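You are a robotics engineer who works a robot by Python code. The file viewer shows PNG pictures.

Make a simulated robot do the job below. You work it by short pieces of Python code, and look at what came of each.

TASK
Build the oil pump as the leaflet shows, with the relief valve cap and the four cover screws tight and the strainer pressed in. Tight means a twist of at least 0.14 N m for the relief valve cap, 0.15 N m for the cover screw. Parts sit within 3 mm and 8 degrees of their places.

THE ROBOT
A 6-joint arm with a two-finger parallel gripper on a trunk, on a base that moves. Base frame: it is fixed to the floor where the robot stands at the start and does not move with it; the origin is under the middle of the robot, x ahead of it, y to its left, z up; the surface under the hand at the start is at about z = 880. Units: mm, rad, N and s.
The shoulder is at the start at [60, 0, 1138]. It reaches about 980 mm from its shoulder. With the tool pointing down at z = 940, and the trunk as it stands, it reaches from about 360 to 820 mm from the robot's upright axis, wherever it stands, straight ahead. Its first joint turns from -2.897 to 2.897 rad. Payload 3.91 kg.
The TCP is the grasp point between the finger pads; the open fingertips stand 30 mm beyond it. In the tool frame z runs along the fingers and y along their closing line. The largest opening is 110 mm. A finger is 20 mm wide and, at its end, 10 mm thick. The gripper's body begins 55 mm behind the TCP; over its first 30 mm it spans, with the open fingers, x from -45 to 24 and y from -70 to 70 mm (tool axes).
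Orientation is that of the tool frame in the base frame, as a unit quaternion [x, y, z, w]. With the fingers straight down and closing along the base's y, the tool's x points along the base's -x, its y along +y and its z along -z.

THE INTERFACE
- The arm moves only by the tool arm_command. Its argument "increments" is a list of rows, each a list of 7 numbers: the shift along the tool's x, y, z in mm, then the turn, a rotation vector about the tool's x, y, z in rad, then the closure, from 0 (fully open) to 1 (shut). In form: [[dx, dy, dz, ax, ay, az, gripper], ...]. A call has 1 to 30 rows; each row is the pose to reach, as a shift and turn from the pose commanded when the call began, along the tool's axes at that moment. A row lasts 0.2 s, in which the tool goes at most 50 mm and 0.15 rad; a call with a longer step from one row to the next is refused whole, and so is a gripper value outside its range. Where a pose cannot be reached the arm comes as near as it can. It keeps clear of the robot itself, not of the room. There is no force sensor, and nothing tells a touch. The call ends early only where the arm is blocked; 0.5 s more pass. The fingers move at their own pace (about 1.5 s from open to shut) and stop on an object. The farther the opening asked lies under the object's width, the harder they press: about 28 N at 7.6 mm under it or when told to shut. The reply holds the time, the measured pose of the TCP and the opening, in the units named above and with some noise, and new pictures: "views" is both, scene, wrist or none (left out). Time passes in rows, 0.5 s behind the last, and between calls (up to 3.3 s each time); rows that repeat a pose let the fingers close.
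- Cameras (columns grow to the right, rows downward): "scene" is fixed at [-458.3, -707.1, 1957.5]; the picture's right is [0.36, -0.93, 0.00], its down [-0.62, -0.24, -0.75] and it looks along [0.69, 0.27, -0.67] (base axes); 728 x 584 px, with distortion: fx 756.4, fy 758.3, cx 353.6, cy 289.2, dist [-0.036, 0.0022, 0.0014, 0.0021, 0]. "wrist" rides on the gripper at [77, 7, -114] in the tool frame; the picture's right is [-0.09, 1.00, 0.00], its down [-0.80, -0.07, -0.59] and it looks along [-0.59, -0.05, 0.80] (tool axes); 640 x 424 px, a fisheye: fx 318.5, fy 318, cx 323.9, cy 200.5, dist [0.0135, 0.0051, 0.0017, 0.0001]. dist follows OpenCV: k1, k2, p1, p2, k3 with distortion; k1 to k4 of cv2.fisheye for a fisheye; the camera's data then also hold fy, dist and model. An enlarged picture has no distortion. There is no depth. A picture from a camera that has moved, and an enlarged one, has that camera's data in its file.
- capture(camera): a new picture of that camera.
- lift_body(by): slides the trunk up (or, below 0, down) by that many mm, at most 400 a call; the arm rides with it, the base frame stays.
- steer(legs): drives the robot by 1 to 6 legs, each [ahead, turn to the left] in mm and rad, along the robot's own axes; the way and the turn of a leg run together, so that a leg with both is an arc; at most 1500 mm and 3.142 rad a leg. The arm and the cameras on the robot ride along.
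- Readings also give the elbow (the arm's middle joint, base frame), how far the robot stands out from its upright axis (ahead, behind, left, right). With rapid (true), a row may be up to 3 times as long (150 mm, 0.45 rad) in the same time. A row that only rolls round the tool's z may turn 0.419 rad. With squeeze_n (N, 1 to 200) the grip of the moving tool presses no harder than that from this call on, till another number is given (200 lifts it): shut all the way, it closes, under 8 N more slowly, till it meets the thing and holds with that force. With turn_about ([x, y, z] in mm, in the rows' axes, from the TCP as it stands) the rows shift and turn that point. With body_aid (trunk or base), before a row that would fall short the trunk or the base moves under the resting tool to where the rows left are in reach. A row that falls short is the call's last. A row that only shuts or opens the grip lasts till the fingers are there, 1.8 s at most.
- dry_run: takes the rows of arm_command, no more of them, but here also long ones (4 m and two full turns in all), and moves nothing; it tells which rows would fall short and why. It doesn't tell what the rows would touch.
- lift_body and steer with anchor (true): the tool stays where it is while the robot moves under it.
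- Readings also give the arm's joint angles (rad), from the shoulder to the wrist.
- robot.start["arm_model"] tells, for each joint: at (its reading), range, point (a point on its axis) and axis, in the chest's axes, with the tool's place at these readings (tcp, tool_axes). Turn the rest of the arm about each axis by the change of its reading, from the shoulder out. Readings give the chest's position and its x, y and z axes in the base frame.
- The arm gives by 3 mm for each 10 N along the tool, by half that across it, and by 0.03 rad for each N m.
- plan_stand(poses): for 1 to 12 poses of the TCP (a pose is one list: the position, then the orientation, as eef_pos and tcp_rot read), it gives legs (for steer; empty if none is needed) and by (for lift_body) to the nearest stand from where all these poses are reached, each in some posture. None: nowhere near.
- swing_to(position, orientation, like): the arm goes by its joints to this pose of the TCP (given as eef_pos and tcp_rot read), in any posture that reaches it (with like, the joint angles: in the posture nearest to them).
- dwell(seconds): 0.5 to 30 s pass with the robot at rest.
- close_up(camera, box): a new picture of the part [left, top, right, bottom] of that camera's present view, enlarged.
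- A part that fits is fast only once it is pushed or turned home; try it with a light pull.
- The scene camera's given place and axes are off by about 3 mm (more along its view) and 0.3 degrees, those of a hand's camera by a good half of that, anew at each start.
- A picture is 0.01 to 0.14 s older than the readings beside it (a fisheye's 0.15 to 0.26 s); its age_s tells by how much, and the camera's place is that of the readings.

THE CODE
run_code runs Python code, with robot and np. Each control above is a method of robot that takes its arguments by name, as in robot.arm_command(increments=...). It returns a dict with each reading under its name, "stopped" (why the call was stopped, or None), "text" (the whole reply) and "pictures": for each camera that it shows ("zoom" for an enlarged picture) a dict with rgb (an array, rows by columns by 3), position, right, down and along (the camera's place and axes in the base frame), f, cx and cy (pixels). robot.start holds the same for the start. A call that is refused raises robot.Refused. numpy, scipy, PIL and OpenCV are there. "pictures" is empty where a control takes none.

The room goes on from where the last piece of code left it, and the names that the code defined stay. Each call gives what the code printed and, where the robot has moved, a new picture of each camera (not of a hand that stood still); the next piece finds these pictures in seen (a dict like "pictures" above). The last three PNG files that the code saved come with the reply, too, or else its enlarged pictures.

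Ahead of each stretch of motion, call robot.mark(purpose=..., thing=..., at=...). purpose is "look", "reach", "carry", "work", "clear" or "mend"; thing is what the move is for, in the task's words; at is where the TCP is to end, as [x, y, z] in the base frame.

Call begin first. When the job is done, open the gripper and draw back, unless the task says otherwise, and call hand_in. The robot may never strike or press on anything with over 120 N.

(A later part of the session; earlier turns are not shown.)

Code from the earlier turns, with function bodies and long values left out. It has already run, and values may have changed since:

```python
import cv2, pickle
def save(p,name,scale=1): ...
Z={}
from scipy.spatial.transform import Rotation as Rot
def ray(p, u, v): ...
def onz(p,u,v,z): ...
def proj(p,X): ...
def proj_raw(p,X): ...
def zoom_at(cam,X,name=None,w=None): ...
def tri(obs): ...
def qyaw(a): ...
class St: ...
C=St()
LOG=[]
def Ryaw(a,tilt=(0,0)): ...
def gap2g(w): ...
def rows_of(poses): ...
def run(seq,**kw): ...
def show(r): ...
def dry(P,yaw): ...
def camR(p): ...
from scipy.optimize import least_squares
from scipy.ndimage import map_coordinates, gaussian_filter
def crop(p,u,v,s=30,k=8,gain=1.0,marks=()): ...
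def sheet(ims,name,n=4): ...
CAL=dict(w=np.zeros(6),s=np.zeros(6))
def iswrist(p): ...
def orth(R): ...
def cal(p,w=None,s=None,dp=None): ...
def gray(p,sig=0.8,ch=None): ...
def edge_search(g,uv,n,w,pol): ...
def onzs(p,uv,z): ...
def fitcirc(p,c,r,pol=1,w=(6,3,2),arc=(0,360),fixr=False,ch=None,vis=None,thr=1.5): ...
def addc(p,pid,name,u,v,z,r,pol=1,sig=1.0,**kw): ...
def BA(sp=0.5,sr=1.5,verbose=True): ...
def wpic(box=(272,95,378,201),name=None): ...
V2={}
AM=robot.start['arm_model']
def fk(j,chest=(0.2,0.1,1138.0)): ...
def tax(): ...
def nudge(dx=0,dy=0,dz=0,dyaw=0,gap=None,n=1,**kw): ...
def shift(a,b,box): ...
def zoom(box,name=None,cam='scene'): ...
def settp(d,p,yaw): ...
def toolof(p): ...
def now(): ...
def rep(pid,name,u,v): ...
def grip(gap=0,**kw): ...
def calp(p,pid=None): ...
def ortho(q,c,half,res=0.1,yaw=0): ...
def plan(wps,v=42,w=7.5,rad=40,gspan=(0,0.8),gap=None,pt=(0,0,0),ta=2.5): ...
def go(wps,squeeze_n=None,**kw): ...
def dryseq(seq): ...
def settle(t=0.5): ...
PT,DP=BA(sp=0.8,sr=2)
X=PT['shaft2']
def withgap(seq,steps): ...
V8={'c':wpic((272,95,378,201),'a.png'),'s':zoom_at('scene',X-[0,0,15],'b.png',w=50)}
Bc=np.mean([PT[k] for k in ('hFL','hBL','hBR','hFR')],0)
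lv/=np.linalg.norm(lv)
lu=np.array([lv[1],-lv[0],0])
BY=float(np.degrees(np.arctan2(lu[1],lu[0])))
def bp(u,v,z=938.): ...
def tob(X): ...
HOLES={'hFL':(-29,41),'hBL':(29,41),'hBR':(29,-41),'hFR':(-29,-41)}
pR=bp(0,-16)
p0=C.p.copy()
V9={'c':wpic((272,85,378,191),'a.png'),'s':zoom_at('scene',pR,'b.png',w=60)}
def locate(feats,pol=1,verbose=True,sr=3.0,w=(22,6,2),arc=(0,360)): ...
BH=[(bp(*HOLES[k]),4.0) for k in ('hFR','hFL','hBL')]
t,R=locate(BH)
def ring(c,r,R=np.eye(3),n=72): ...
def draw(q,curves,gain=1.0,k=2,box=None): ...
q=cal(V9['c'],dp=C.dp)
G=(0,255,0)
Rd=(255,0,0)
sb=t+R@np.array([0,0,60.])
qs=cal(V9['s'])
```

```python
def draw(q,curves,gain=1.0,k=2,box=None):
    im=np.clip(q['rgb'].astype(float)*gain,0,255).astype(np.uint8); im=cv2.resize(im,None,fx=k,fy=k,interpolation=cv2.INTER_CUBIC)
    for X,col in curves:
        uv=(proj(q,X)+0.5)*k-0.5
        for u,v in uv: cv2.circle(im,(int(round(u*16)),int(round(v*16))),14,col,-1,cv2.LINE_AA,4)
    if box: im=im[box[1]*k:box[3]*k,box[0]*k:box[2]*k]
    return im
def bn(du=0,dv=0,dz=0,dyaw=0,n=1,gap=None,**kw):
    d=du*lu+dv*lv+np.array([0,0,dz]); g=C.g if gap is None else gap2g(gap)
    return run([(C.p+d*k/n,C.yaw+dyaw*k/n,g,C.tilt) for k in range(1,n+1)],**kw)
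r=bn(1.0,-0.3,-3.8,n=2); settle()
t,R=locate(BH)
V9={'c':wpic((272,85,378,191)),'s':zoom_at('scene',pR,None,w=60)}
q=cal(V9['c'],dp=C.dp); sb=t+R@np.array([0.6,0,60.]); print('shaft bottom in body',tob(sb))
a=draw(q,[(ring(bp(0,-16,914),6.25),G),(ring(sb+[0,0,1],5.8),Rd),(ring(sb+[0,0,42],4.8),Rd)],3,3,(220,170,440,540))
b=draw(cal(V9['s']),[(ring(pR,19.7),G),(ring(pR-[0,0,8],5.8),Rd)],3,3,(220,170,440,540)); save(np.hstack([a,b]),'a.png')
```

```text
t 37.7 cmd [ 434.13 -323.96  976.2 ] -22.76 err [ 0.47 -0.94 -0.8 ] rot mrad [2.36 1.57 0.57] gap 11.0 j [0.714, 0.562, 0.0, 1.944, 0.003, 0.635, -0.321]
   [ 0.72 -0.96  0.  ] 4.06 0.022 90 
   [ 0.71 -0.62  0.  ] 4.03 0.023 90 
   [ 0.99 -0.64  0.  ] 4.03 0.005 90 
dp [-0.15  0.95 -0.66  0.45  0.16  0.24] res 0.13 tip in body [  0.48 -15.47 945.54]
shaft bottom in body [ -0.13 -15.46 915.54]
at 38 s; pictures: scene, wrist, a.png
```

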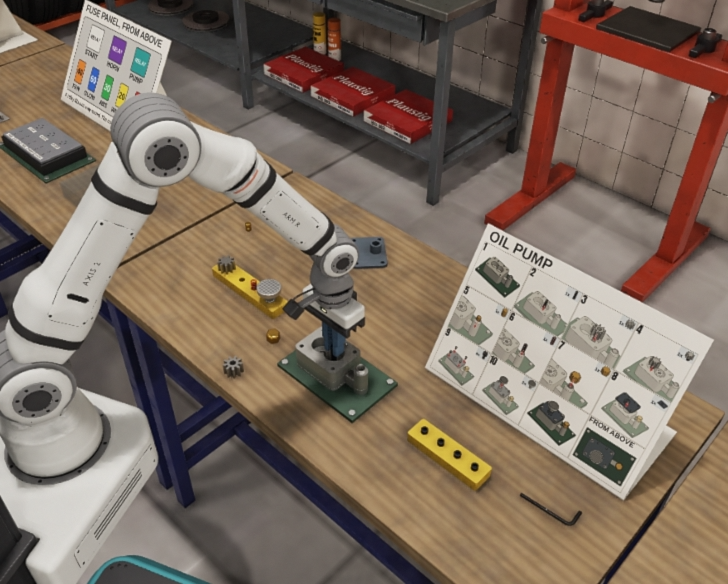

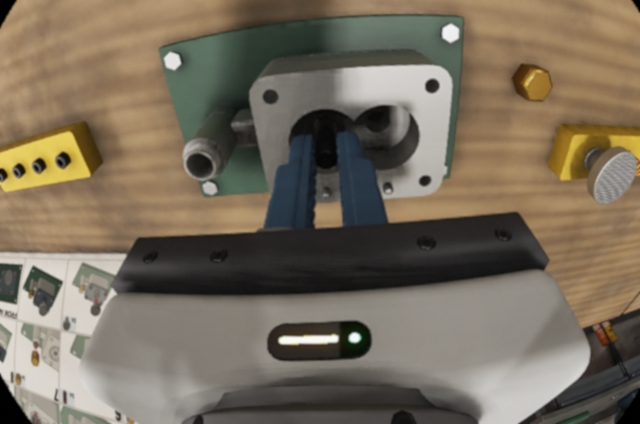

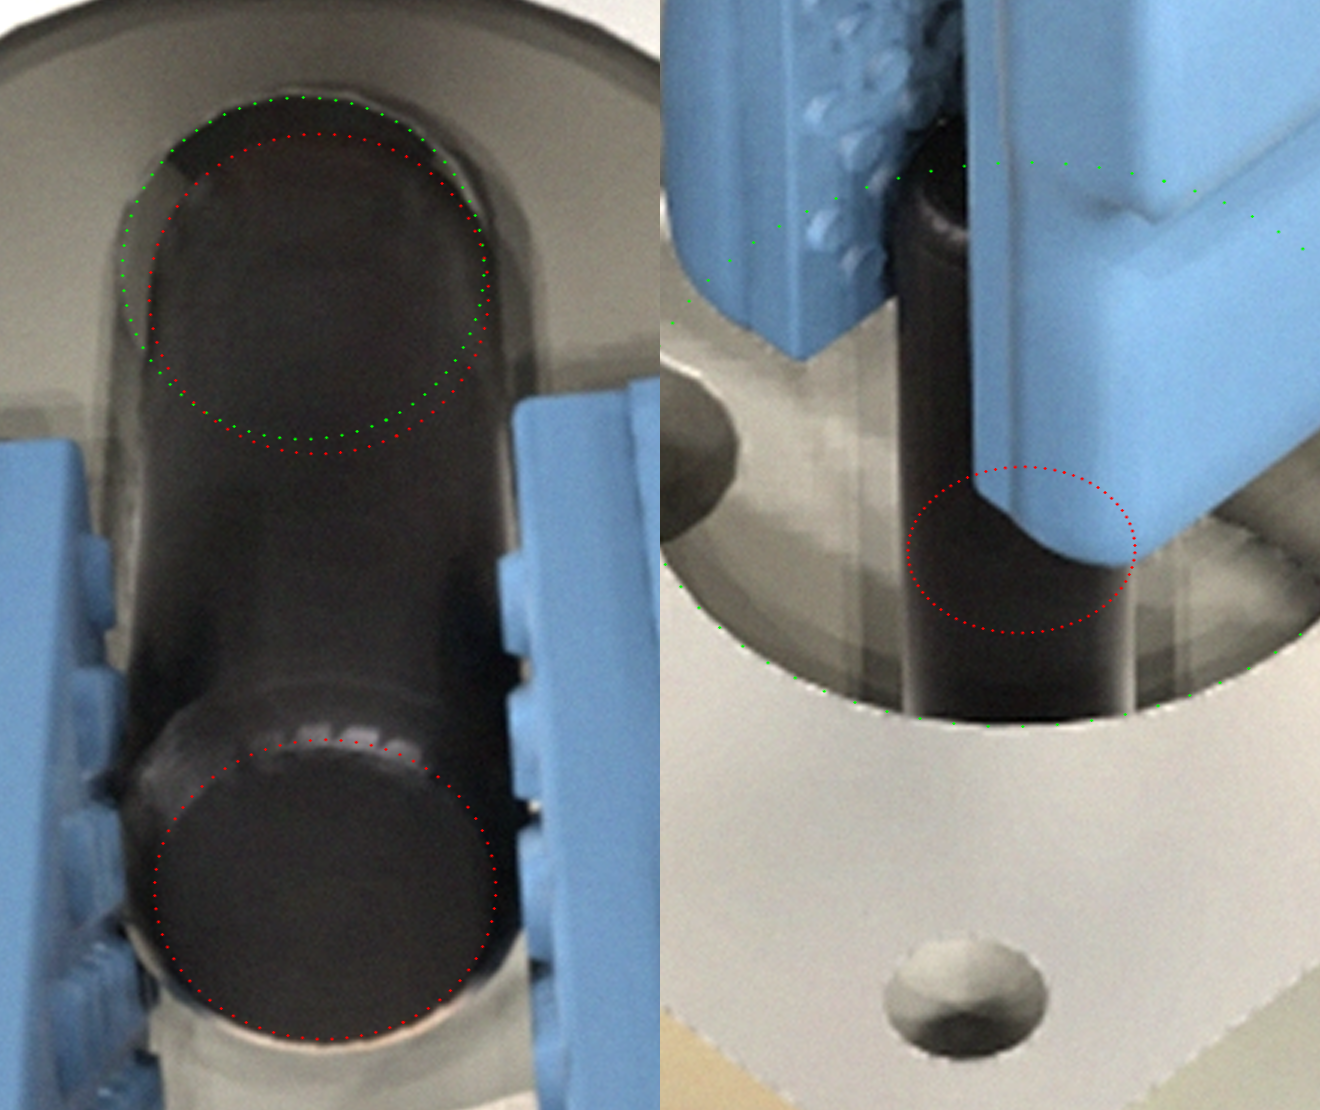

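```python
robot.mark(purpose='carry',thing='idler shaft',at=[float(pR[0]),float(pR[1]),969])
d0=-0.15*lu-0.5*lv
r=run([(C.p+d0+[0,0,z],C.yaw,C.g,C.tilt) for z in (-0.5,-2,-4,-6,-7)]); settle()
t,R=locate(BH)
V9={'c':wpic((272,85,378,191)),'s':zoom_at('scene',pR,None,w=60)}
q=cal(V9['c'],dp=C.dp); sb=t+R@np.array([0.6,0,60.]); print('shaft bottom in body',tob(sb))
a=draw(q,[(ring(bp(0,-16,914),6.25),G),(ring(sb+[0,0,42],4.8),Rd)],3,3,(220,170,440,540))
b=draw(cal(V9['s']),[(ring(pR,19.7),G),(ring(pR-[0,0,8],5.8),Rd)],3,3,(220,170,440,540)); save(np.hstack([a,b]),'a.png')
```

```text
t 39.6 cmd [ 433.8  -324.36  969.2 ] -22.76 err [1.5  0.36 0.4 ] rot mrad [2.36 1.57 0.57] gap 11.0 j [0.716, 0.576, 0.0, 1.944, 0.003, 0.621, -0.321]
   [ 0.03 -0.76  0.  ] 4.04 0.021 90 
   [ 0.05 -0.74  0.  ] 4.02 0.022 90 
   [ 0.16 -0.73  0.  ] 4.03 0.001 90 
dp [ 0.32  0.71 -0.09  0.32  1.32  0.35] res 0.14 tip in body [  0.83 -16.03 939.11]
shaft bottom in body [  0.19 -16.04 909.12]
at 40 s; pictures: scene, wrist, a.png
```

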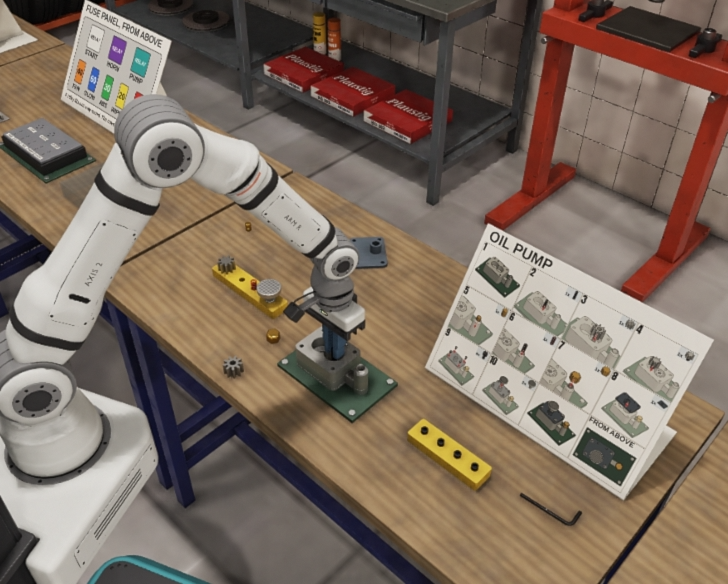

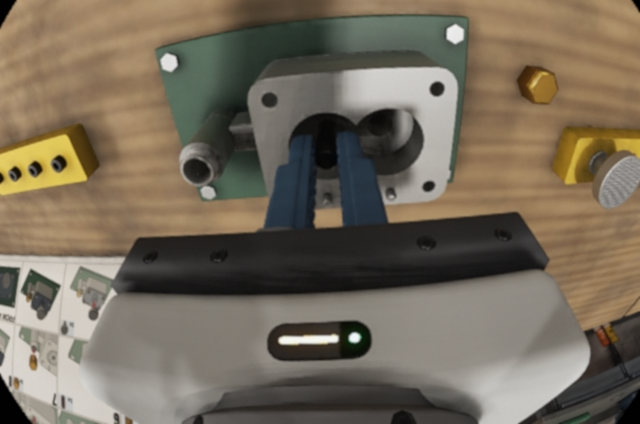

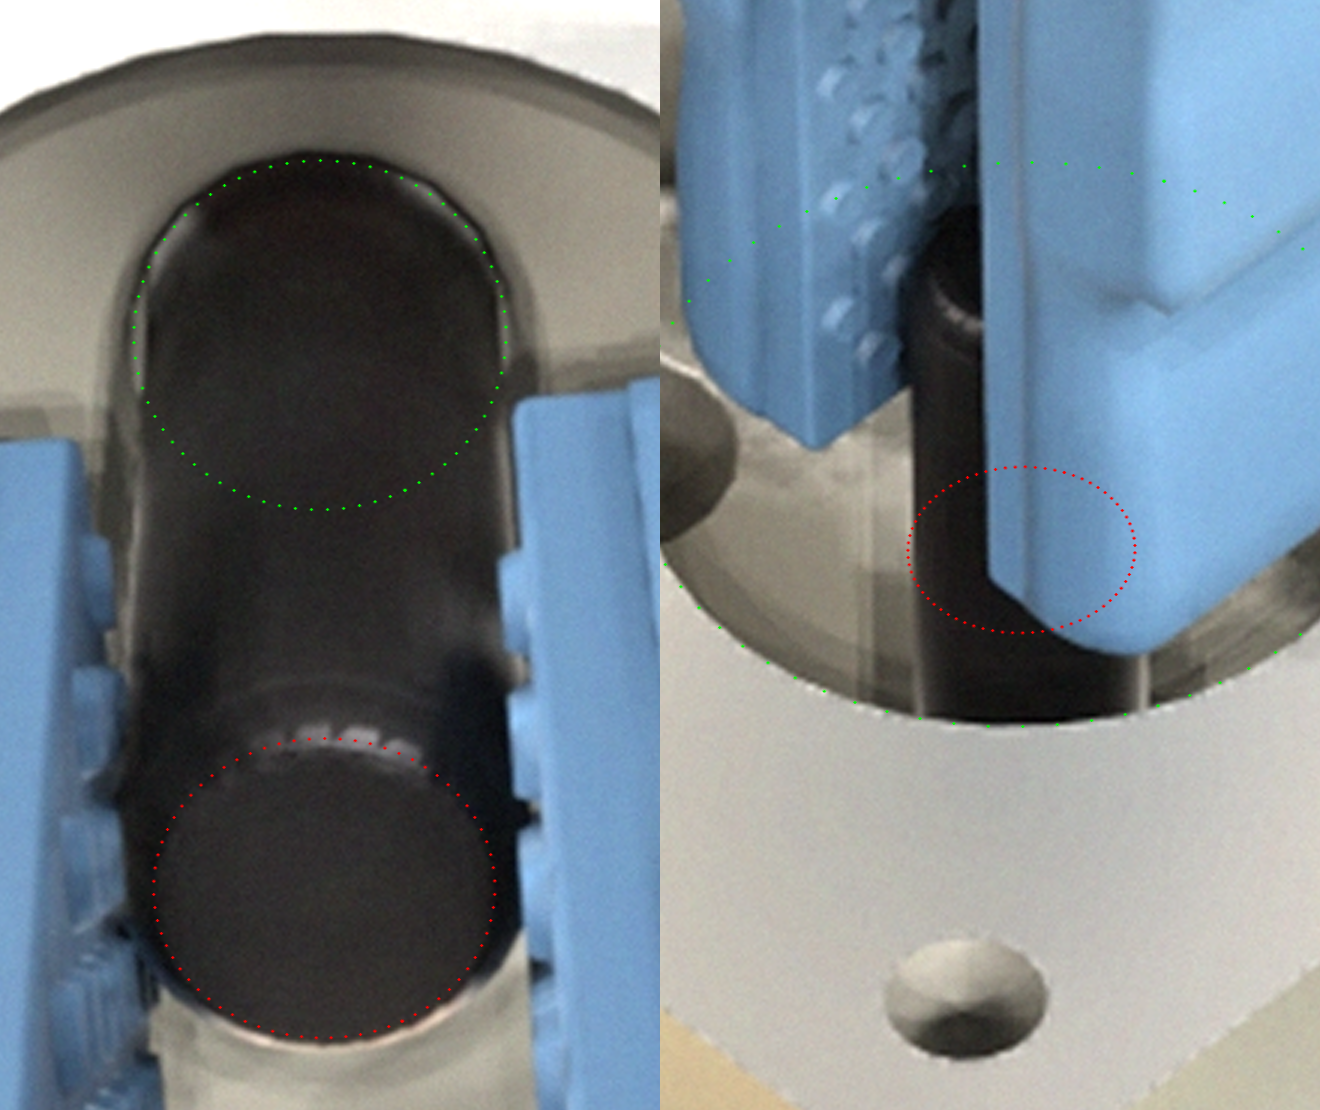

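```python
robot.mark(purpose='clear',thing='idler shaft',at=[float(x) for x in C.p])
r=grip(30); settle()
t,R=locate(BH)
V9={'c':wpic((272,85,378,191)),'s':zoom_at('scene',pR,None,w=60)}
q=cal(V9['c'],dp=C.dp)
a=draw(q,[(ring(bp(0,-16,914),6.4),G),(ring(bp(0,-16,938),4.8),Rd)],2.5,2,(120,120,540,540))
b=draw(cal(V9['s']),[(ring(pR,19.7),G),(ring(pR,4.8),Rd)],2.5,2,(120,120,540,540)); save(np.hstack([a,b]),'a.png')
Z['ig']=zoom_at('scene',PT['igear']-[0,0,8],'b.png',w=50)
```

```text
t 40.9 cmd [ 433.8  -324.36  969.2 ] -22.76 err [1.7  0.36 0.2 ] rot mrad [2.36 1.57 0.57] gap 30.1 j [0.714, 0.578, 0.0, 1.944, 0.002, 0.621, -0.319]
   [-0.01 -0.83  0.  ] 4.05 0.022 90 
   [ 0.01 -0.69  0.  ] 4.03 0.022 90 
   [ 0.21 -0.68  0.  ] 4.03 0.002 90 
dp [ 0.43  0.69 -0.31  0.29  1.38  0.38] res 0.15 tip in body [  0.94 -16.   938.89]
at 41 s; pictures: scene, wrist, a.png, b.png
```

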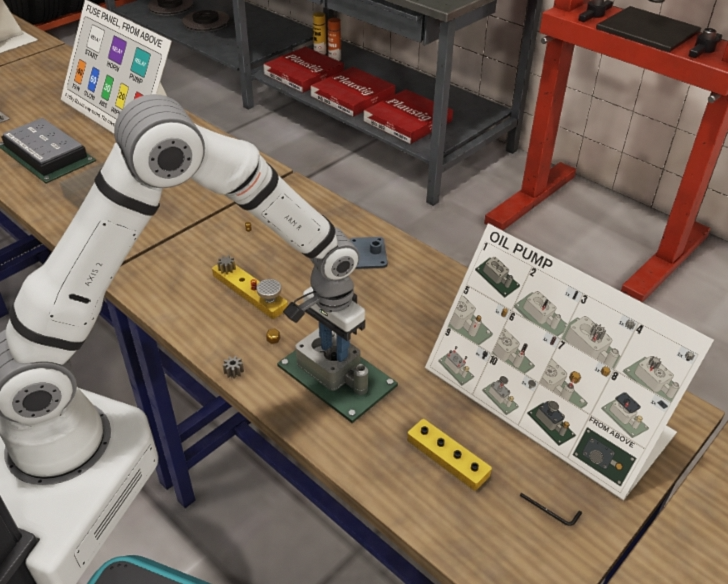

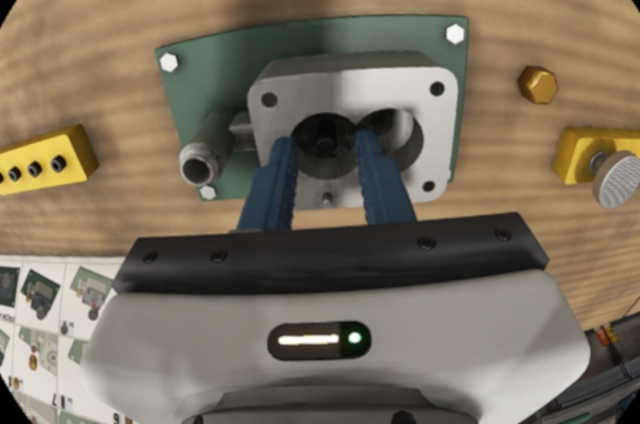

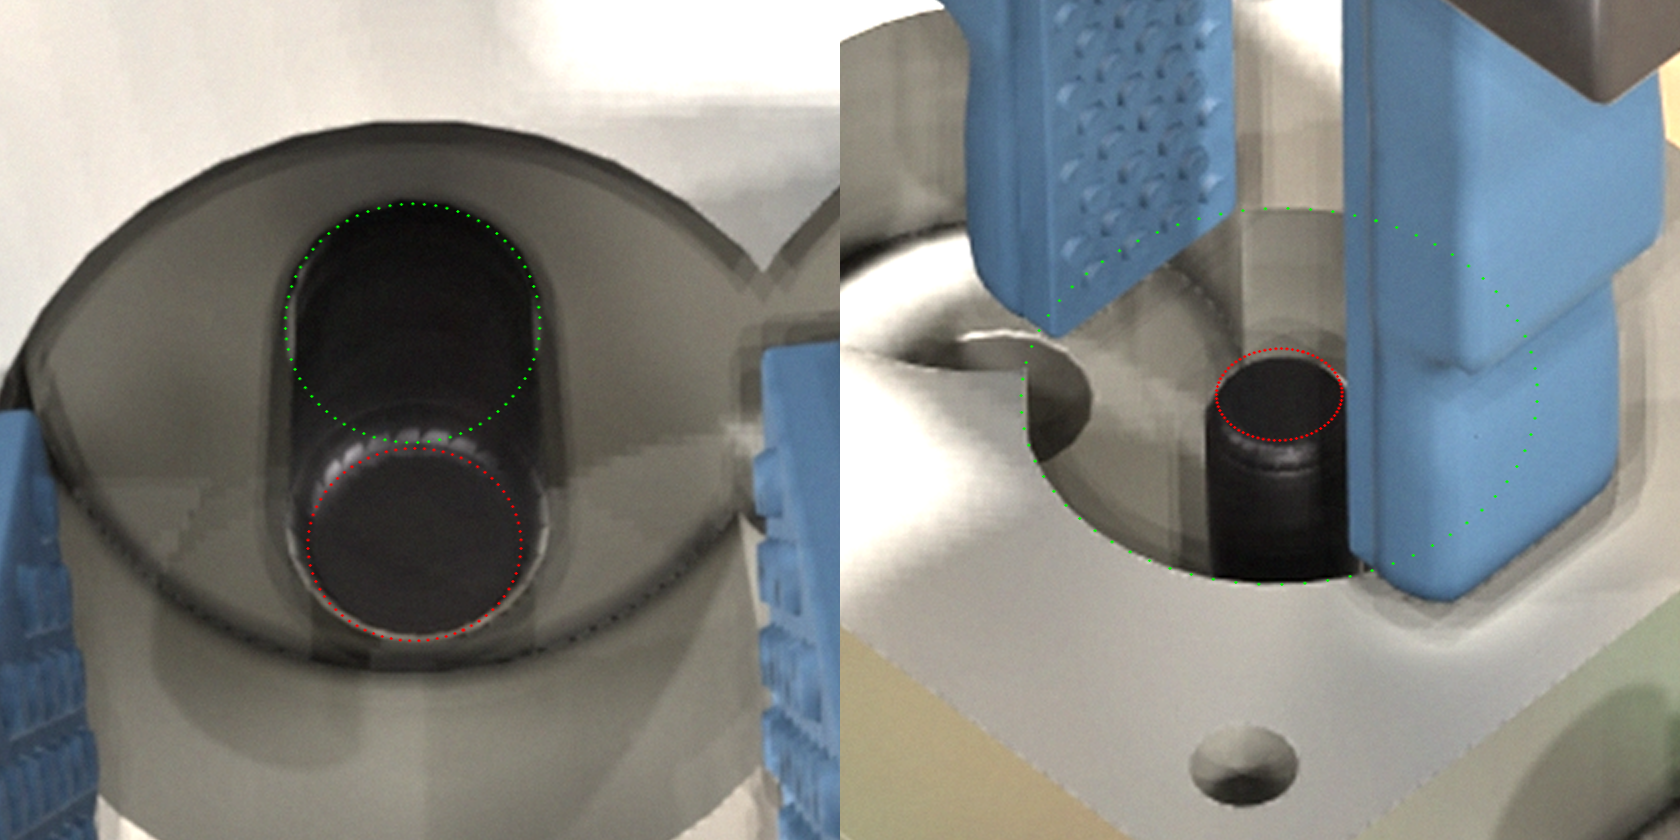

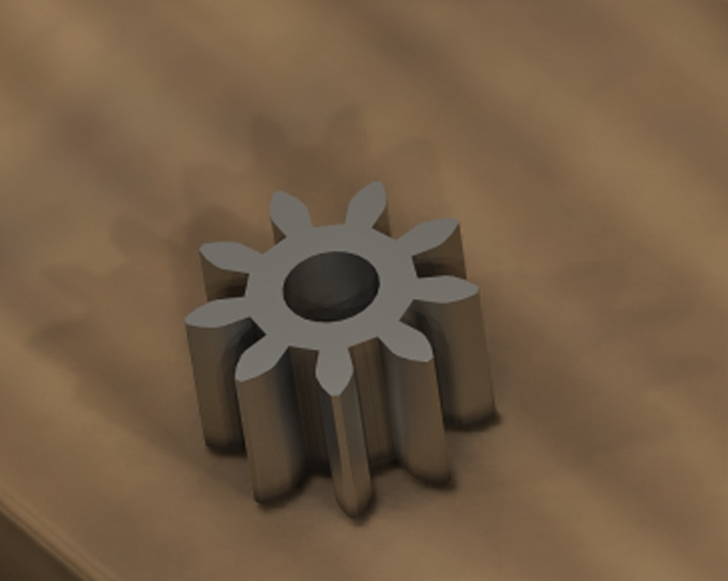

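```python
PROF=np.array([(11.3,1.95),(12.5,2.15),(14,2.35),(15.3,2.35),(16.5,1.95),(17.7,1.3),(18.8,0.6)])
def gearpts(c,ph,prof=None):
    prof=PROF if prof is None else prof
    rr=np.linspace(12,18.4,7); hw=np.interp(rr,prof[:,0],prof[:,1]); sl=np.gradient(hw,rr); P=[];N=[]
    for k in range(9):
        a=np.radians(ph+40*k); e=np.array([np.cos(a),np.sin(a),0]); t=np.array([-e[1],e[0],0])
        for s in (1,-1):
            P+=list(np.array(c)+rr[:,None]*e+s*hw[:,None]*t); N+=list(s*t-sl[:,None]*e)
        P.append(np.array(c)+19.05*e); N.append(e)
        a=a+np.radians(20); e=np.array([np.cos(a),np.sin(a),0]); P.append(np.array(c)+11.2*e); N.append(e)
    N=np.array(N); return np.array(P),N/np.linalg.norm(N,axis=1)[:,None]
def notblue(q,uv,d=5):
    im=q['rgb'].astype(float); m=((im[...,2]-im[...,0])>18).astype(np.uint8); m=cv2.dilate(m,np.ones((2*d+1,2*d+1),np.uint8))
    u=np.clip(uv[:,0].round().astype(int),0,im.shape[1]-1); v=np.clip(uv[:,1].round().astype(int),0,im.shape[0]-1); return m[v,u]==0
def fitgear(q,c,ph=None,pol=0,w=(8,4,2),free=False,thr=1.0):
    g=gray(q,1.0); c=np.array(c,float)
    if ph is None:
        gy,gx=np.gradient(gray(q,2.0)); best=[]
        for a in np.arange(0,40,1.):
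            P,N=gearpts(c,a); uv=proj(q,P); n=proj(q,P+0.1*N)-uv; n/=np.linalg.norm(n,axis=1)[:,None]
            s=map_coordinates(gx,uv.T[::-1],order=1)*n[:,0]+map_coordinates(gy,uv.T[::-1],order=1)*n[:,1]
            best.append(np.sqrt(np.abs(s)).sum() if pol==0 else (s*pol).sum())
        ph=float(np.argmax(best))
    for ww in w:
        P,N=gearpts(c,ph); uv=proj(q,P); T=np.c_[-N[:,1],N[:,0],0*N[:,0]]; t=proj(q,P+0.1*T)-uv; n=np.c_[t[:,1],-t[:,0]]; n/=np.linalg.norm(n,axis=1)[:,None]
        n*=np.sign(((proj(q,P+0.1*N)-uv)*n).sum(1))[:,None]
        e,st,ok=edge_search(g,uv,n,ww,pol); ok&=(st>thr)&notblue(q,e); sc=np.linalg.norm(t,axis=1).mean()*10
        def f(x):
            P2,N2=gearpts([x[0],x[1],x[4] if free else c[2]],x[2]); return np.r_[(((proj(q,P2+x[3]*N2)-e)*n).sum(1)/sc)[ok],(x[4]-c[2])*0.01]
        o=least_squares(f,[c[0],c[1],ph,0,c[2]],loss='soft_l1',f_scale=0.08); c[:2]=o.x[:2]; ph=o.x[2]
        if free: c[2]=o.x[4]
    return c,ph%40,round(o.x[3],2),round(float(np.median(np.abs(o.fun))),3),int(ok.sum())
q=cal(Z['ig']); IG=fitgear(q,PT['igear'],pol=-1); print(IG, fitcirc(q,PT['igear'],6.2))
a=draw(q,[(gearpts(*IG[:2])[0],G)],1.3,2,(160,150,520,440))
q=calp(V2['g'],2); DG=fitgear(q,[612,0.4,925.7]); print(DG)
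b=draw(q,[(gearpts(*DG[:2])[0],G)],1.3,2,(60,120,520,540)); save(a,'a.png'); save(b,'b.png')
print(fitgear(cal(Z['rack']),[612,0.4,925.7],DG[1],w=(4,2,2)))
q=cal(Z['ig']); top=onz(q,335,394,903.5); print(top,[ (z,proj(q,[top[0],top[1],z])) for z in (880,881,882)])
```

```text
(array([ 371.  , -141.16,  903.54]), np.float64(9.488568827350264), np.float64(0.03), 0.068, 130) (array([ 371.03, -141.16,  903.54]), np.float64(6.2463321164707075), 0.003015676422749358, 90)
(array([612.14,   0.39, 925.7 ]), np.float64(7.31245017183817), np.float64(0.02), 0.057, 102)
(array([612.03,   0.56, 925.7 ]), np.float64(7.18552351691661), np.float64(0.04), 0.066, 132)
[ 354.52 -150.54  903.5 ] [(880, array([354.  , 515.57])), (881, array([353.2 , 510.45])), (882, array([352.4 , 505.32]))]
at 41 s; pictures: a.png, b.png
```

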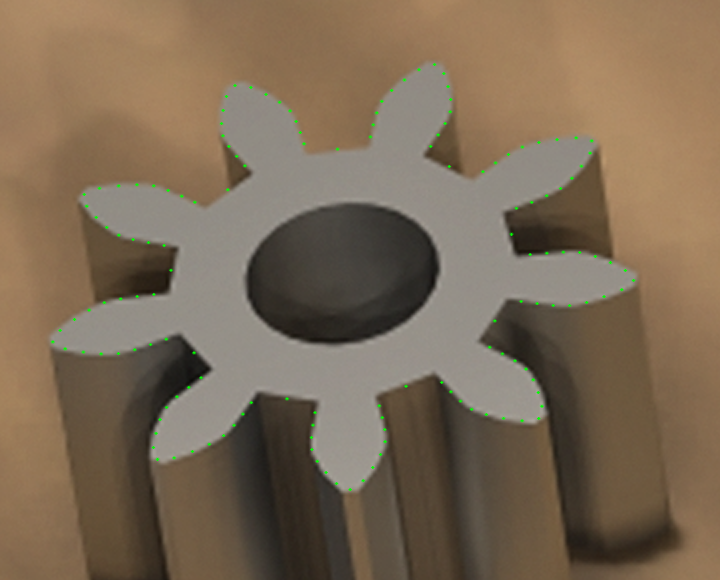

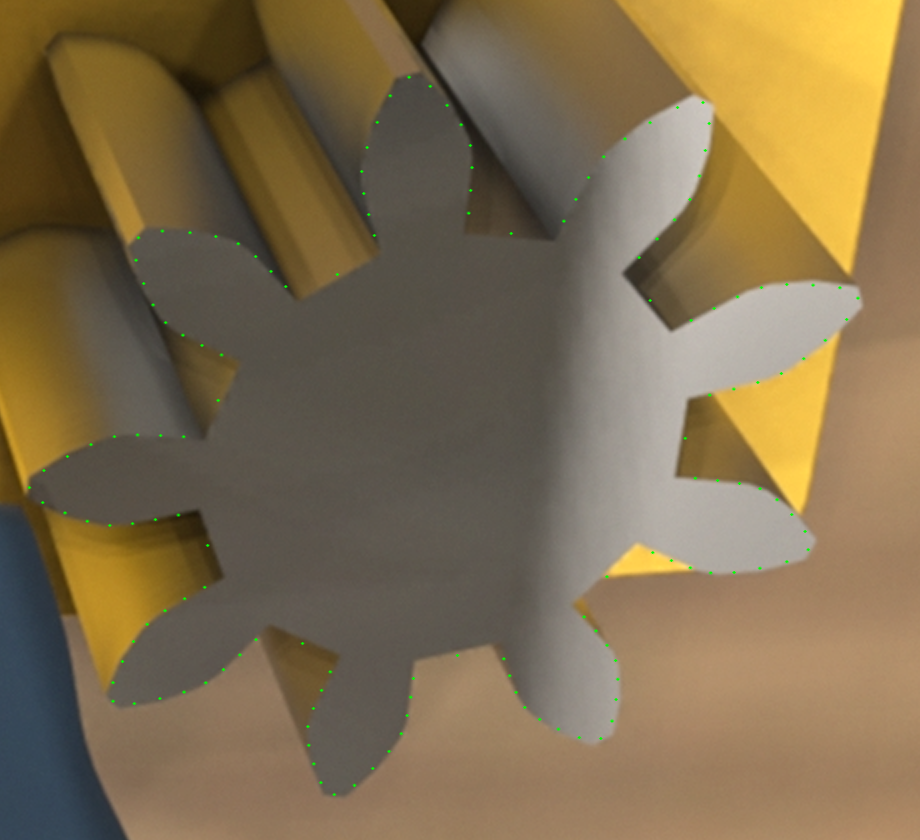

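```python
yg=IG[1]-30; ey=Ryaw(yg).as_matrix()[:,1]; g0=IG[0]-0.45*ey
robot.mark(purpose='reach',thing='idler gear',at=[float(g0[0]),float(g0[1]),923.5])
p0=C.p.copy()
seq=plan([(p0[0],p0[1],995,C.yaw),(g0[0],g0[1],990,yg),(g0[0],g0[1],923.5,yg)],rad=35,v=38)
r=run(withgap(seq,{1:54})); settle()
def intool(q,X): return q['R'].T@(np.asarray(X)-q['t'])
p=wpic(); q=cal(p); F=fitgear(q,IG[0],IG[1],w=(16,8,3,2),free=True); print(F,intool(q,F[0]))
F=fitgear(q,IG[0],IG[1],w=(16,8,3,2)); print(F,intool(q,F[0]),fitcirc(q,F[0],6.25))
save(draw(q,[(gearpts(*F[:2])[0],G)],1.3,1),'a.png')
```

```text
t 43.8 cmd [ 370.85 -141.59  923.5 ] -20.51 err [-0.75  0.29 -2.  ] rot mrad [0.36 1.97 0.07] gap 54.0 j [0.428, 0.475, 0.0, 2.424, 0.0, 0.246, -0.07]
(array([ 369.79, -141.05,  907.83]), np.float64(9.499655953338078), np.float64(-0.05), 0.025, 120) [ 1.17  0.14 15.67]
(array([ 372.03, -142.08,  903.54]), np.float64(9.54021462547935), np.float64(-0.02), 0.043, 80) [-1.29 -0.05 19.96] (array([ 372.02, -142.08,  903.54]), np.float64(6.334037361559954), 0.02187868456779407, 88)
at 44 s; pictures: scene, wrist, a.png
```

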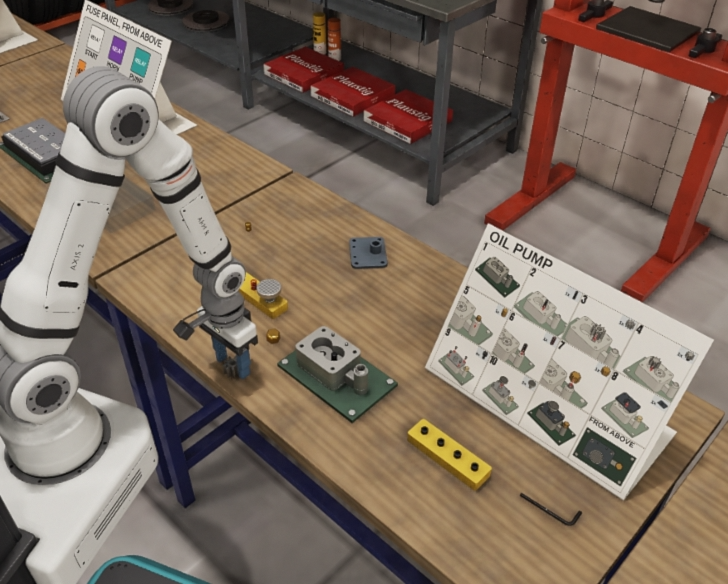

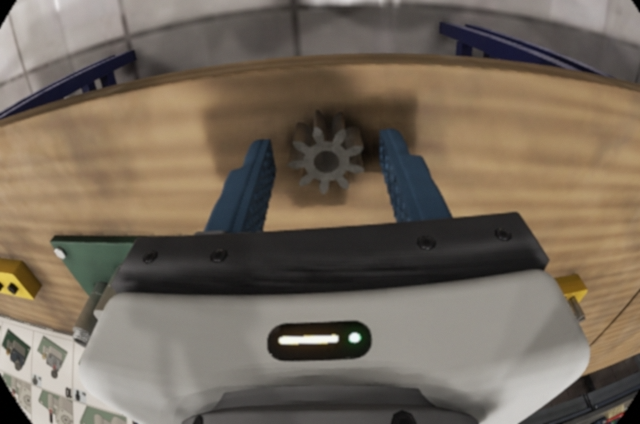

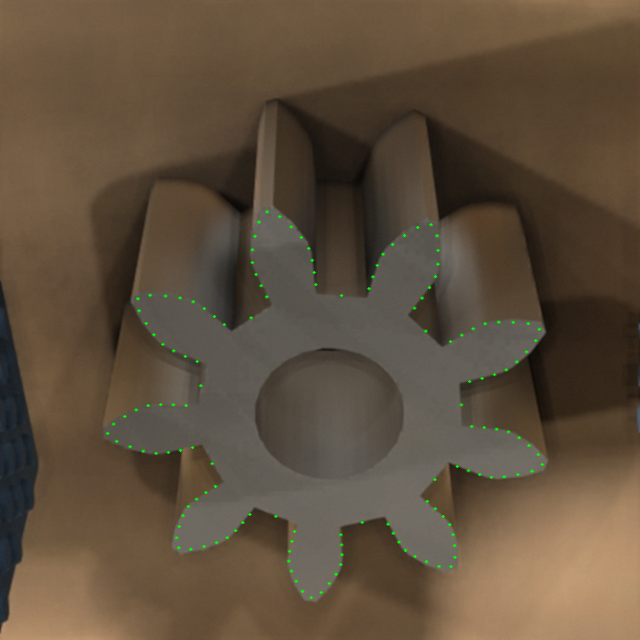

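```python
qs=cal(Z['ig']); Fs=fitgear(qs,IG[0],IG[1],pol=-1,w=(4,2),free=True); SC=np.linalg.norm(IG[0]-qs['position'])/np.linalg.norm(Fs[0]-qs['position']); print(Fs,SC)
r=grip(0,squeeze_n=15)
assert 34<r['finger_gap']<39
robot.mark(purpose='carry',thing='idler gear',at=[float(pR[0]),float(pR[1]),969])
p0=C.p.copy(); tg=bp(0,-16-0.4)
r=go([(p0[0],p0[1],1003,C.yaw),(tg[0],tg[1],1006,BY),(tg[0],tg[1],984,BY)],rad=35,v=34); print(settle()['finger_gap'])
t,R=locate(BH)
p=wpic((272,95,378,201)); q=cal(p,dp=C.dp)
c0=t+R@np.array([0,0.4,18]); F=fitgear(q,c0,IG[1]-2.3,w=(16,8,3,2),free=True); print(F,intool(q,F[0]))
Ft=q['position']+(F[0]-q['position'])*SC; print('scaled',intool(q,Ft),tob(Ft)); print(fitcirc(q,Ft,6.25))
save(draw(q,[(gearpts(*F[:2])[0],G)],1.5,1),'a.png'); s=zoom_at('scene',pR+[0,0,10],'b.png',w=60)
```

```text
(array([ 357.66, -150.28,  920.59]), np.float64(9.497267807168319), np.float64(-0.03), 0.027, 133) 1.0164321118942445
t 45.5 cmd [ 370.85 -141.59  923.5 ] -20.51 err [-0.45  0.39 -2.1 ] rot mrad [0.36 1.97 0.07] gap 37.2 j [0.428, 0.476, 0.0, 2.423, 0.002, 0.246, -0.072]
t 48.2 cmd [ 433.17 -323.66  984.  ] -22.76 err [ 1.23  0.06 -0.1 ] rot mrad [ 1.96 -0.39  2.92] gap 37.1 j [0.716, 0.548, 0.0, 1.943, 0.003, 0.651, -0.325]
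37.1
   [-0.53 -0.79  0.  ] 4.05 0.022 90 
   [-0.31 -0.83  0.  ] 4.01 0.024 90 
   [-0.34 -1.06  0.  ] 4.01 0.002 90 
dp [ 0.72  0.65  0.1   0.29 -0.51  3.03] res 0.29 tip in body [  0.43 -15.51 954.1 ]
(array([ 432.89, -321.93,  968.75]), np.float64(7.4736186624902805), np.float64(-0.05), 0.027, 99) [ 1.35  0.61 15.35]
scaled [ 0.12  0.52 17.51] [  0.3  -14.99 966.59]
(array([ 433.99, -322.49,  966.59]), np.float64(6.222576735047552), 0.014942945149337028, 87)
at 49 s; pictures: scene, wrist, a.png, b.png
```

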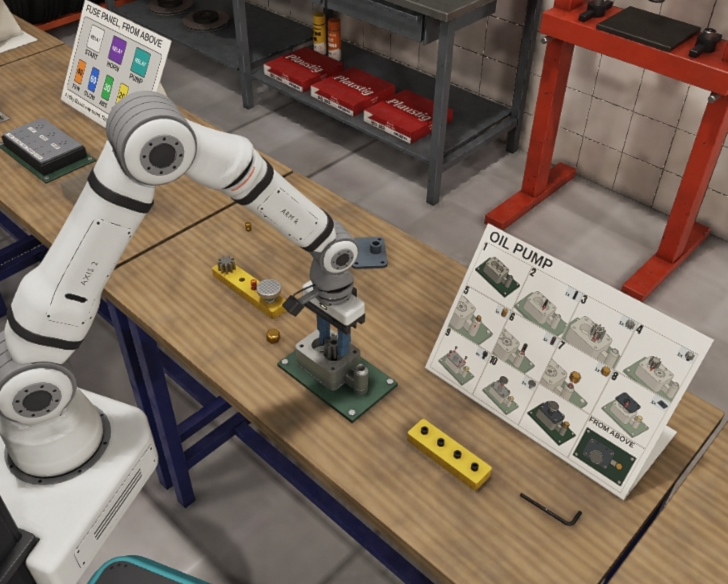

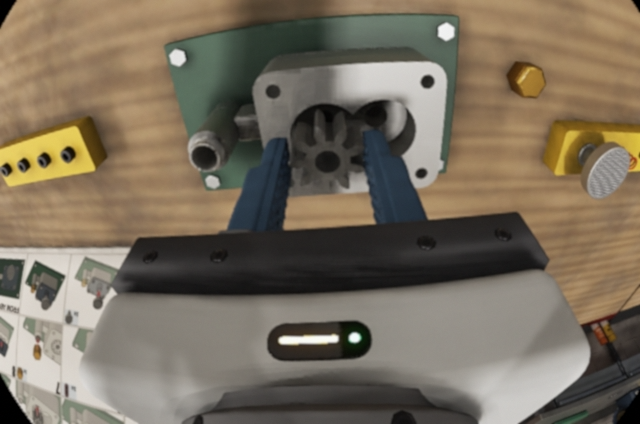

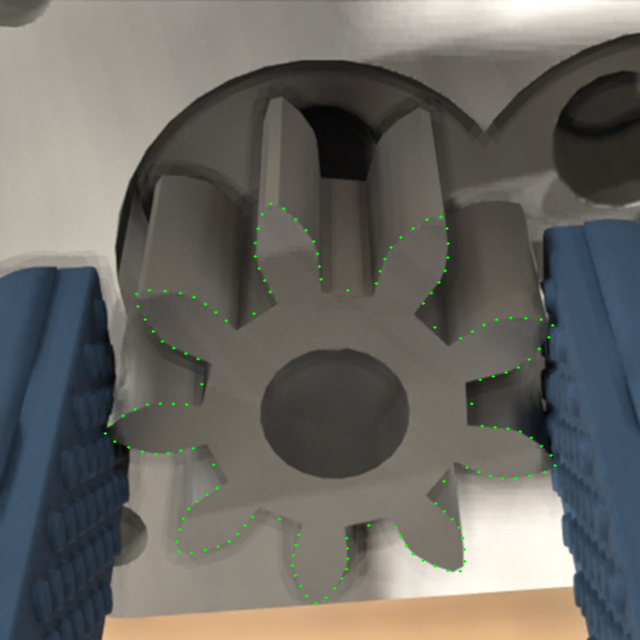

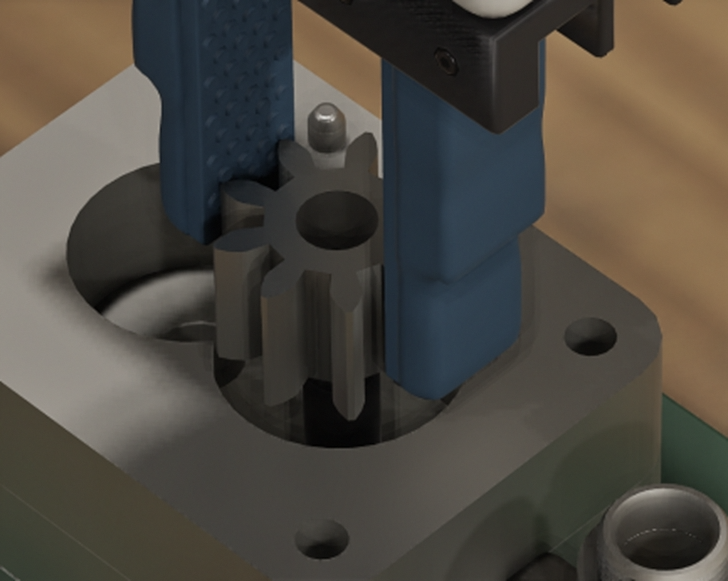

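```python
def tricirc(q1,q2,c,r_,**kw):
    c1=fitcirc(q1,c,r_,**kw); c2=fitcirc(q2,c,r_,**kw)
    X,res=tri([(q1,*proj(q1,c1[0])),(q2,*proj(q2,c2[0]))]); print('   r',round(c1[1],2),round(c2[1],2),'e',round(c1[2],3),round(c2[2],3),'skew',res)
    return X
qs=cal(s)
for k in ('hFR','hBR'): print(tob(fitcirc(qs,bp(*HOLES[k]),4)[0]))
X=tricirc(q,qs,Ft,6.25); print(tob(X),intool(q,X))
```

```text
[-28.78 -41.05 938.  ]
[ 29.13 -41.13 938.  ]
   r 6.22 6.24 e 0.015 0.001 skew [0.08 0.08]
[  0.96 -15.05 965.58] [-0.54  0.46 18.52]
at 49 s; pictures: none, as the robot has not moved
```

```python
CAL['s'][:3]+=-0.175*lu+0.09*lv
def gearcheck(ph,ztool=18.2):
    t,R=locate(BH,verbose=False)
    p=wpic((272,95,378,201)); q=cal(p,dp=C.dp); c0=t+R@np.array([0,0.4,ztool])
    F=fitgear(q,c0,ph,w=(12,6,3,2),free=True); Ft=q['position']+(F[0]-q['position'])*SC
    print('gear by size',tob(Ft),intool(q,Ft),'phase',round(F[1],2),F[3:])
    s=zoom_at('scene',c0-[0,0,12],None,w=60); return q,cal(s),Ft,F[1]
r=bn(-0.55,-1.0,-3.2,n=2); settle()
q,qs,Ft,ph=gearcheck(7.4); X=tricirc(q,qs,Ft,6.25); print(tob(X),intool(q,X))
```

```text
t 49.4 cmd [ 432.28 -324.37  980.8 ] -22.76 err [-0.68  0.27  0.2 ] rot mrad [ 3.53 -2.75  2.92] gap 37.1 j [0.717, 0.552, 0.0, 1.95, 0.005, 0.642, -0.328]
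dp [-0.29  1.48 -0.1   0.38  0.03  2.99] res 0.25 tip in body [ -1.39 -16.14 950.7 ]
gear by size [ -1.51 -15.62 963.2 ] [ 0.12  0.52 17.5 ] phase 7.48 (0.024, 104)
   r 6.22 6.24 e 0.021 0.005 skew [0.01 0.01]
[ -1.05 -15.66 962.41] [-0.34  0.48 18.29]
at 50 s; pictures: scene, wrist, 214_zoom.png, 215_zoom.png, 216_zoom.png
```

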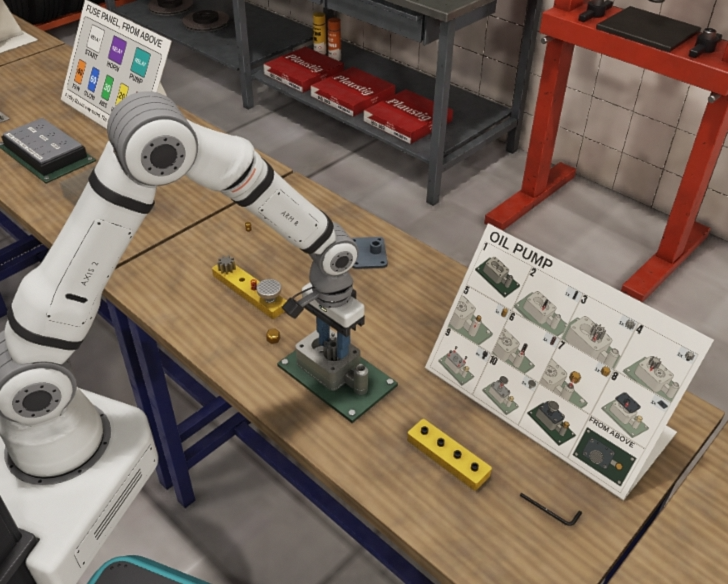

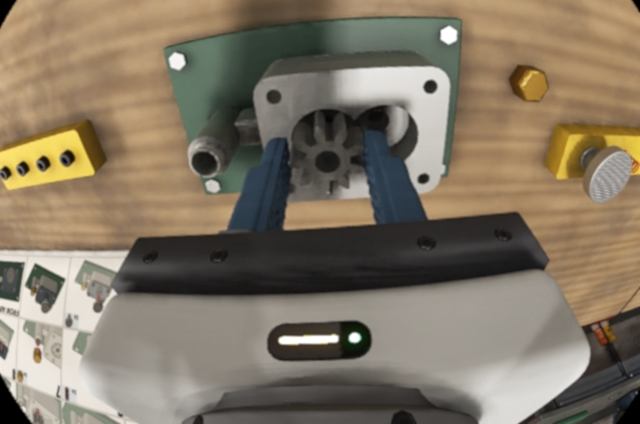

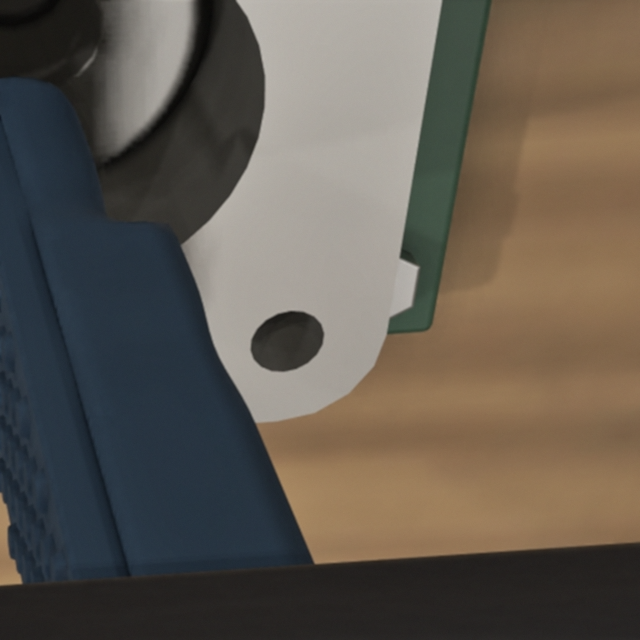

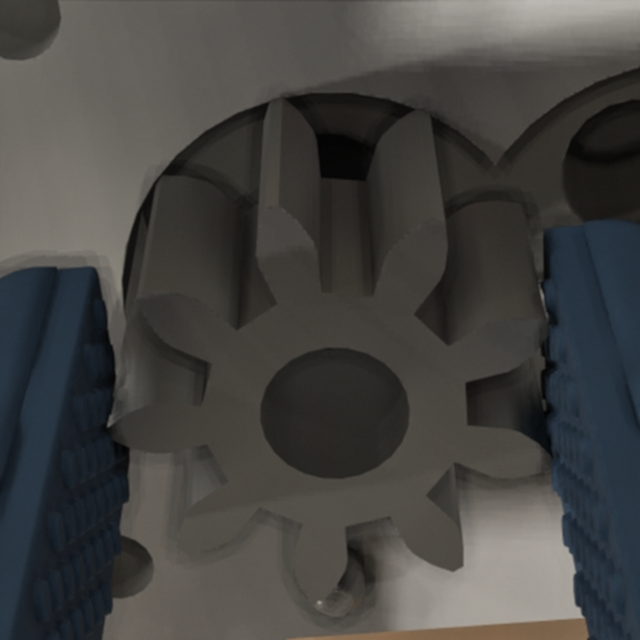

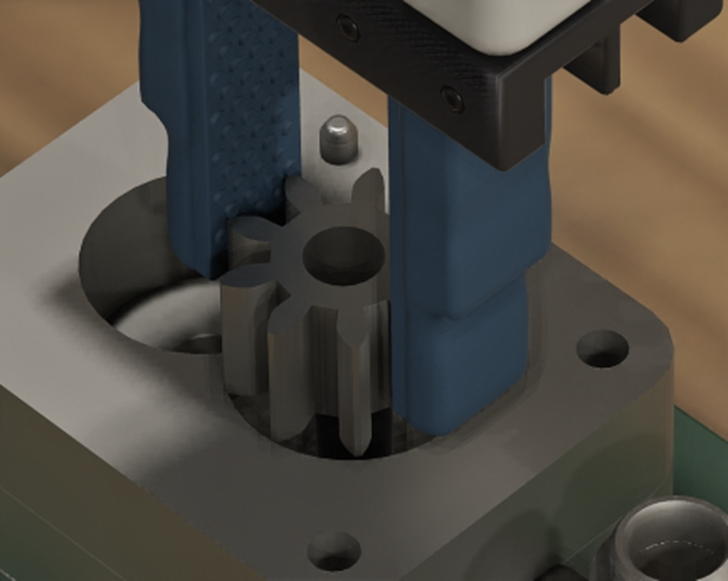

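```python
J=[0,1,3,4,5,6]
def ik(p,R,j0):
    def f(x):
        j=np.zeros(7); j[J]=x; pp,RR=fk(j); return np.r_[pp-p,200*Rot.from_matrix(RR@R.T).as_rotvec()]
    o=least_squares(f,np.array(j0)[J]); return o.x
prev=np.array(AM['at'])[J]
np.set_printoptions(precision=1,suppress=True,linewidth=200)
for p_,y_,g_,t_,r_ in LOG:
    x=ik(p_,Ryaw(y_,t_).as_matrix(),r_['joint angles']); print(r_['t'],'dq',(x-prev)*1000,'err',(np.array(r_['joint angles'])[J]-x)*1000, fk(r_['joint angles'])[0]-p_, np.array(r_['eef_pos'])-p_); prev=x
np.set_printoptions(precision=2,suppress=True,linewidth=200)
```

```text
2.9 dq [ 476.2  507.3   15.1   -0.1 -522.4  -83.3] err [ 2.5  0.3 -0.2 -2.9 -2.6  0.6] [ 0.5 -1.8 -0.1] [-1.2 -2.8 -0.3]
7.4 dq [  3.7  78.8  -8.4  -0.  -70.5  -3.7] err [-1.2  2.4 -1.9 -2.9  1.9  4.3] [ 0.1  0.3 -0.8] [ 0.5  0.1 -1.8]
8.2 dq [ 3.1 -0.5  1.2 -0.  -0.6 -3.1] err [-0.3  3.  -2.  -2.9  2.5  4.5] [-0.1 -0.2 -1.1] [ 0.1 -0.7 -1.4]
8.8 dq [-0.  0.  0.  0. -0.  0.] err [-0.3  3.  -3.  -2.9  2.5  4.5] [ 0.4 -0.2 -0.8] [ 0.2 -0.6 -1.6]
11.9 dq [ 628.4 -182.7  120.1   -0.1   62.5 -628.3] err [ 4.2  0.6 -1.2 -2.8  3.  -1.2] [-1.7 -1.8  0. ] [-1.3 -0.8  1.1]
15.3 dq [-213.8  603.9 -716.   367.3  826.3  700.8] err [-4.  -1.2  0.8 -2.1 -1.3  0.1] [0.6 1.6 0.2] [-0.5  0.9  0.1]
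16.5 dq [ 3.   4.9  3.3 -1.8 -6.9 -5. ] err [-0.9 -1.1  0.5 -4.3  0.6  0. ] [-0.4 -0.1  0.4] [ 1.2 -1.4 -0. ]
17.9 dq [-0. -0.  0.  0.  0.  0.] err [-0.9  0.9 -4.5 -4.3  3.6  0. ] [ 0.4 -0.6  0.5] [2.  0.1 0.3]
19.2 dq [-0.  -8.9  3.2 -0.1  5.3  2. ] err [-2.9 -1.2 -2.7 -2.2  0.3  1. ] [1.4 0.6 1.1] [ 0.7  1.5 -0.3]
24.8 dq [ -153.7  -239.4   543.8 -2228.2 -1044.1  2044.3] err [ 0.8 -0.8  0.5  4.  -4.6 -3.3] [-0.3  0.3 -0.3] [ 0.   0.8 -0.2]
26.1 dq [  0.    8.8  -2.2 -12.    1.9  13.6] err [ 0.8 -4.6  2.7  1.  -3.6 -0.8] [-0.3  0.2  1.7] [ 0.2 -0.2  2.7]
27.0 dq [-0.  0. -0.  0.  0.  0.] err [ 0.8 -0.6  2.7 -8.  -1.6  9.2] [-0.5  0.2 -0.3] [0.1 0.6 0.1]
30.6 dq [  155.4   114.2  -570.6  1874.8   472.4 -2543.1] err [ 0.4 -1.8  4.3  0.1 -3.  -2.7] [-0.7  0.1 -0.2] [-2.4  1.2 -0.5]
31.7 dq [-0.3  4.6 -9.7  0.   5.1  0.3] err [ 0.6  0.6  2.   2.1 -1.1 -3. ] [-0.6  0.2 -1. ] [-0.2 -0.7 -0.7]
32.9 dq [ 0. -0.  0. -0.  0. -0.] err [ 0.6  0.6 -0.   2.1  0.9 -3. ] [-0.3  0.1 -0.4] [-0.3 -1.2 -0.4]
36.4 dq [ 208.5 -437.8  760.2   -0.1 -322.4 -207.3] err [ 2.2  2.3 -1.2  3.2  0.4 -4.7] [-0.3 -0.6 -0.8] [ 0.2  0.5 -0.3]
37.7 dq [-0.1  8.9 -2.3 -0.  -6.5  0.1] err [ 0.2  0.4 -0.9  3.2 -0.1 -4.8] [ 0.5 -0.   0. ] [ 0.5 -0.9 -0.8]
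39.6 dq [  1.1  13.2   1.8  -0.  -15.1  -1.1] err [ 1.2  1.2 -2.7  3.2  1.  -3.7] [ 0.6 -0.8  0.1] [1.5 0.4 0.4]
40.9 dq [ 0.  0. -0.  0.  0.  0.] err [-0.8  3.2 -2.7  2.2  1.  -1.7] [ 0.9  0.1 -0.9] [1.7 0.4 0.2]
43.8 dq [-287.3 -106.3  479.    -0.1 -372.8  248.1] err [ 0.4  6.5 -1.8  0.3 -1.3 -0.9] [-0.2 -0.1 -2. ] [-0.7  0.3 -2. ]
45.5 dq [ 0.  0. -0. -0.  0. -0.] err [ 0.4  7.5 -2.8  2.3 -1.3 -2.9] [ 0.2 -0.1 -2.2] [-0.4  0.4 -2.1]
48.2 dq [ 287.1   77.  -480.3    0.2  403.3 -247.9] err [ 1.4  2.5 -2.5  3.2  0.4 -8. ] [ 0.3 -0.7 -0.6] [ 1.2  0.1 -0.1]
49.4 dq [ 2.3  5.6  1.8 -0.  -7.3 -2.3] err [ 0.1  0.9  2.7  5.2 -1.2 -8.7] [-0.5  1.2 -1.2] [-0.7  0.3  0.2]
at 50 s; pictures: none, as the robot has not moved
```

```python
r=bn(0.9,-0.3,-0.3); settle()
q,qs,Ft,ph=gearcheck(7.4); X=tricirc(q,qs,Ft,6.25); print(tob(X),intool(q,X)); save(np.hstack([q['rgb'][:581],qs['rgb']]),'a.png')
```

```text
t 50.5 cmd [ 432.99 -325.    980.5 ] -22.76 err [-0.89 -0.4  -0.1 ] rot mrad [ 3.53 -2.75  2.92] gap 37.1 j [0.717, 0.553, 0.0, 1.946, 0.005, 0.644, -0.328]
dp [-0.32  1.15  0.19  0.1   0.08  3.03] res 0.19 tip in body [ -0.39 -16.76 950.69]
gear by size [ -0.52 -16.25 963.18] [ 0.12  0.52 17.51] phase 7.49 (0.027, 100)
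   r 6.22 6.24 e 0.02 0.004 skew [0.02 0.02]
[  0.01 -16.29 962.3 ] [-0.4   0.48 18.39]
at 51 s; pictures: scene, wrist, a.png
```

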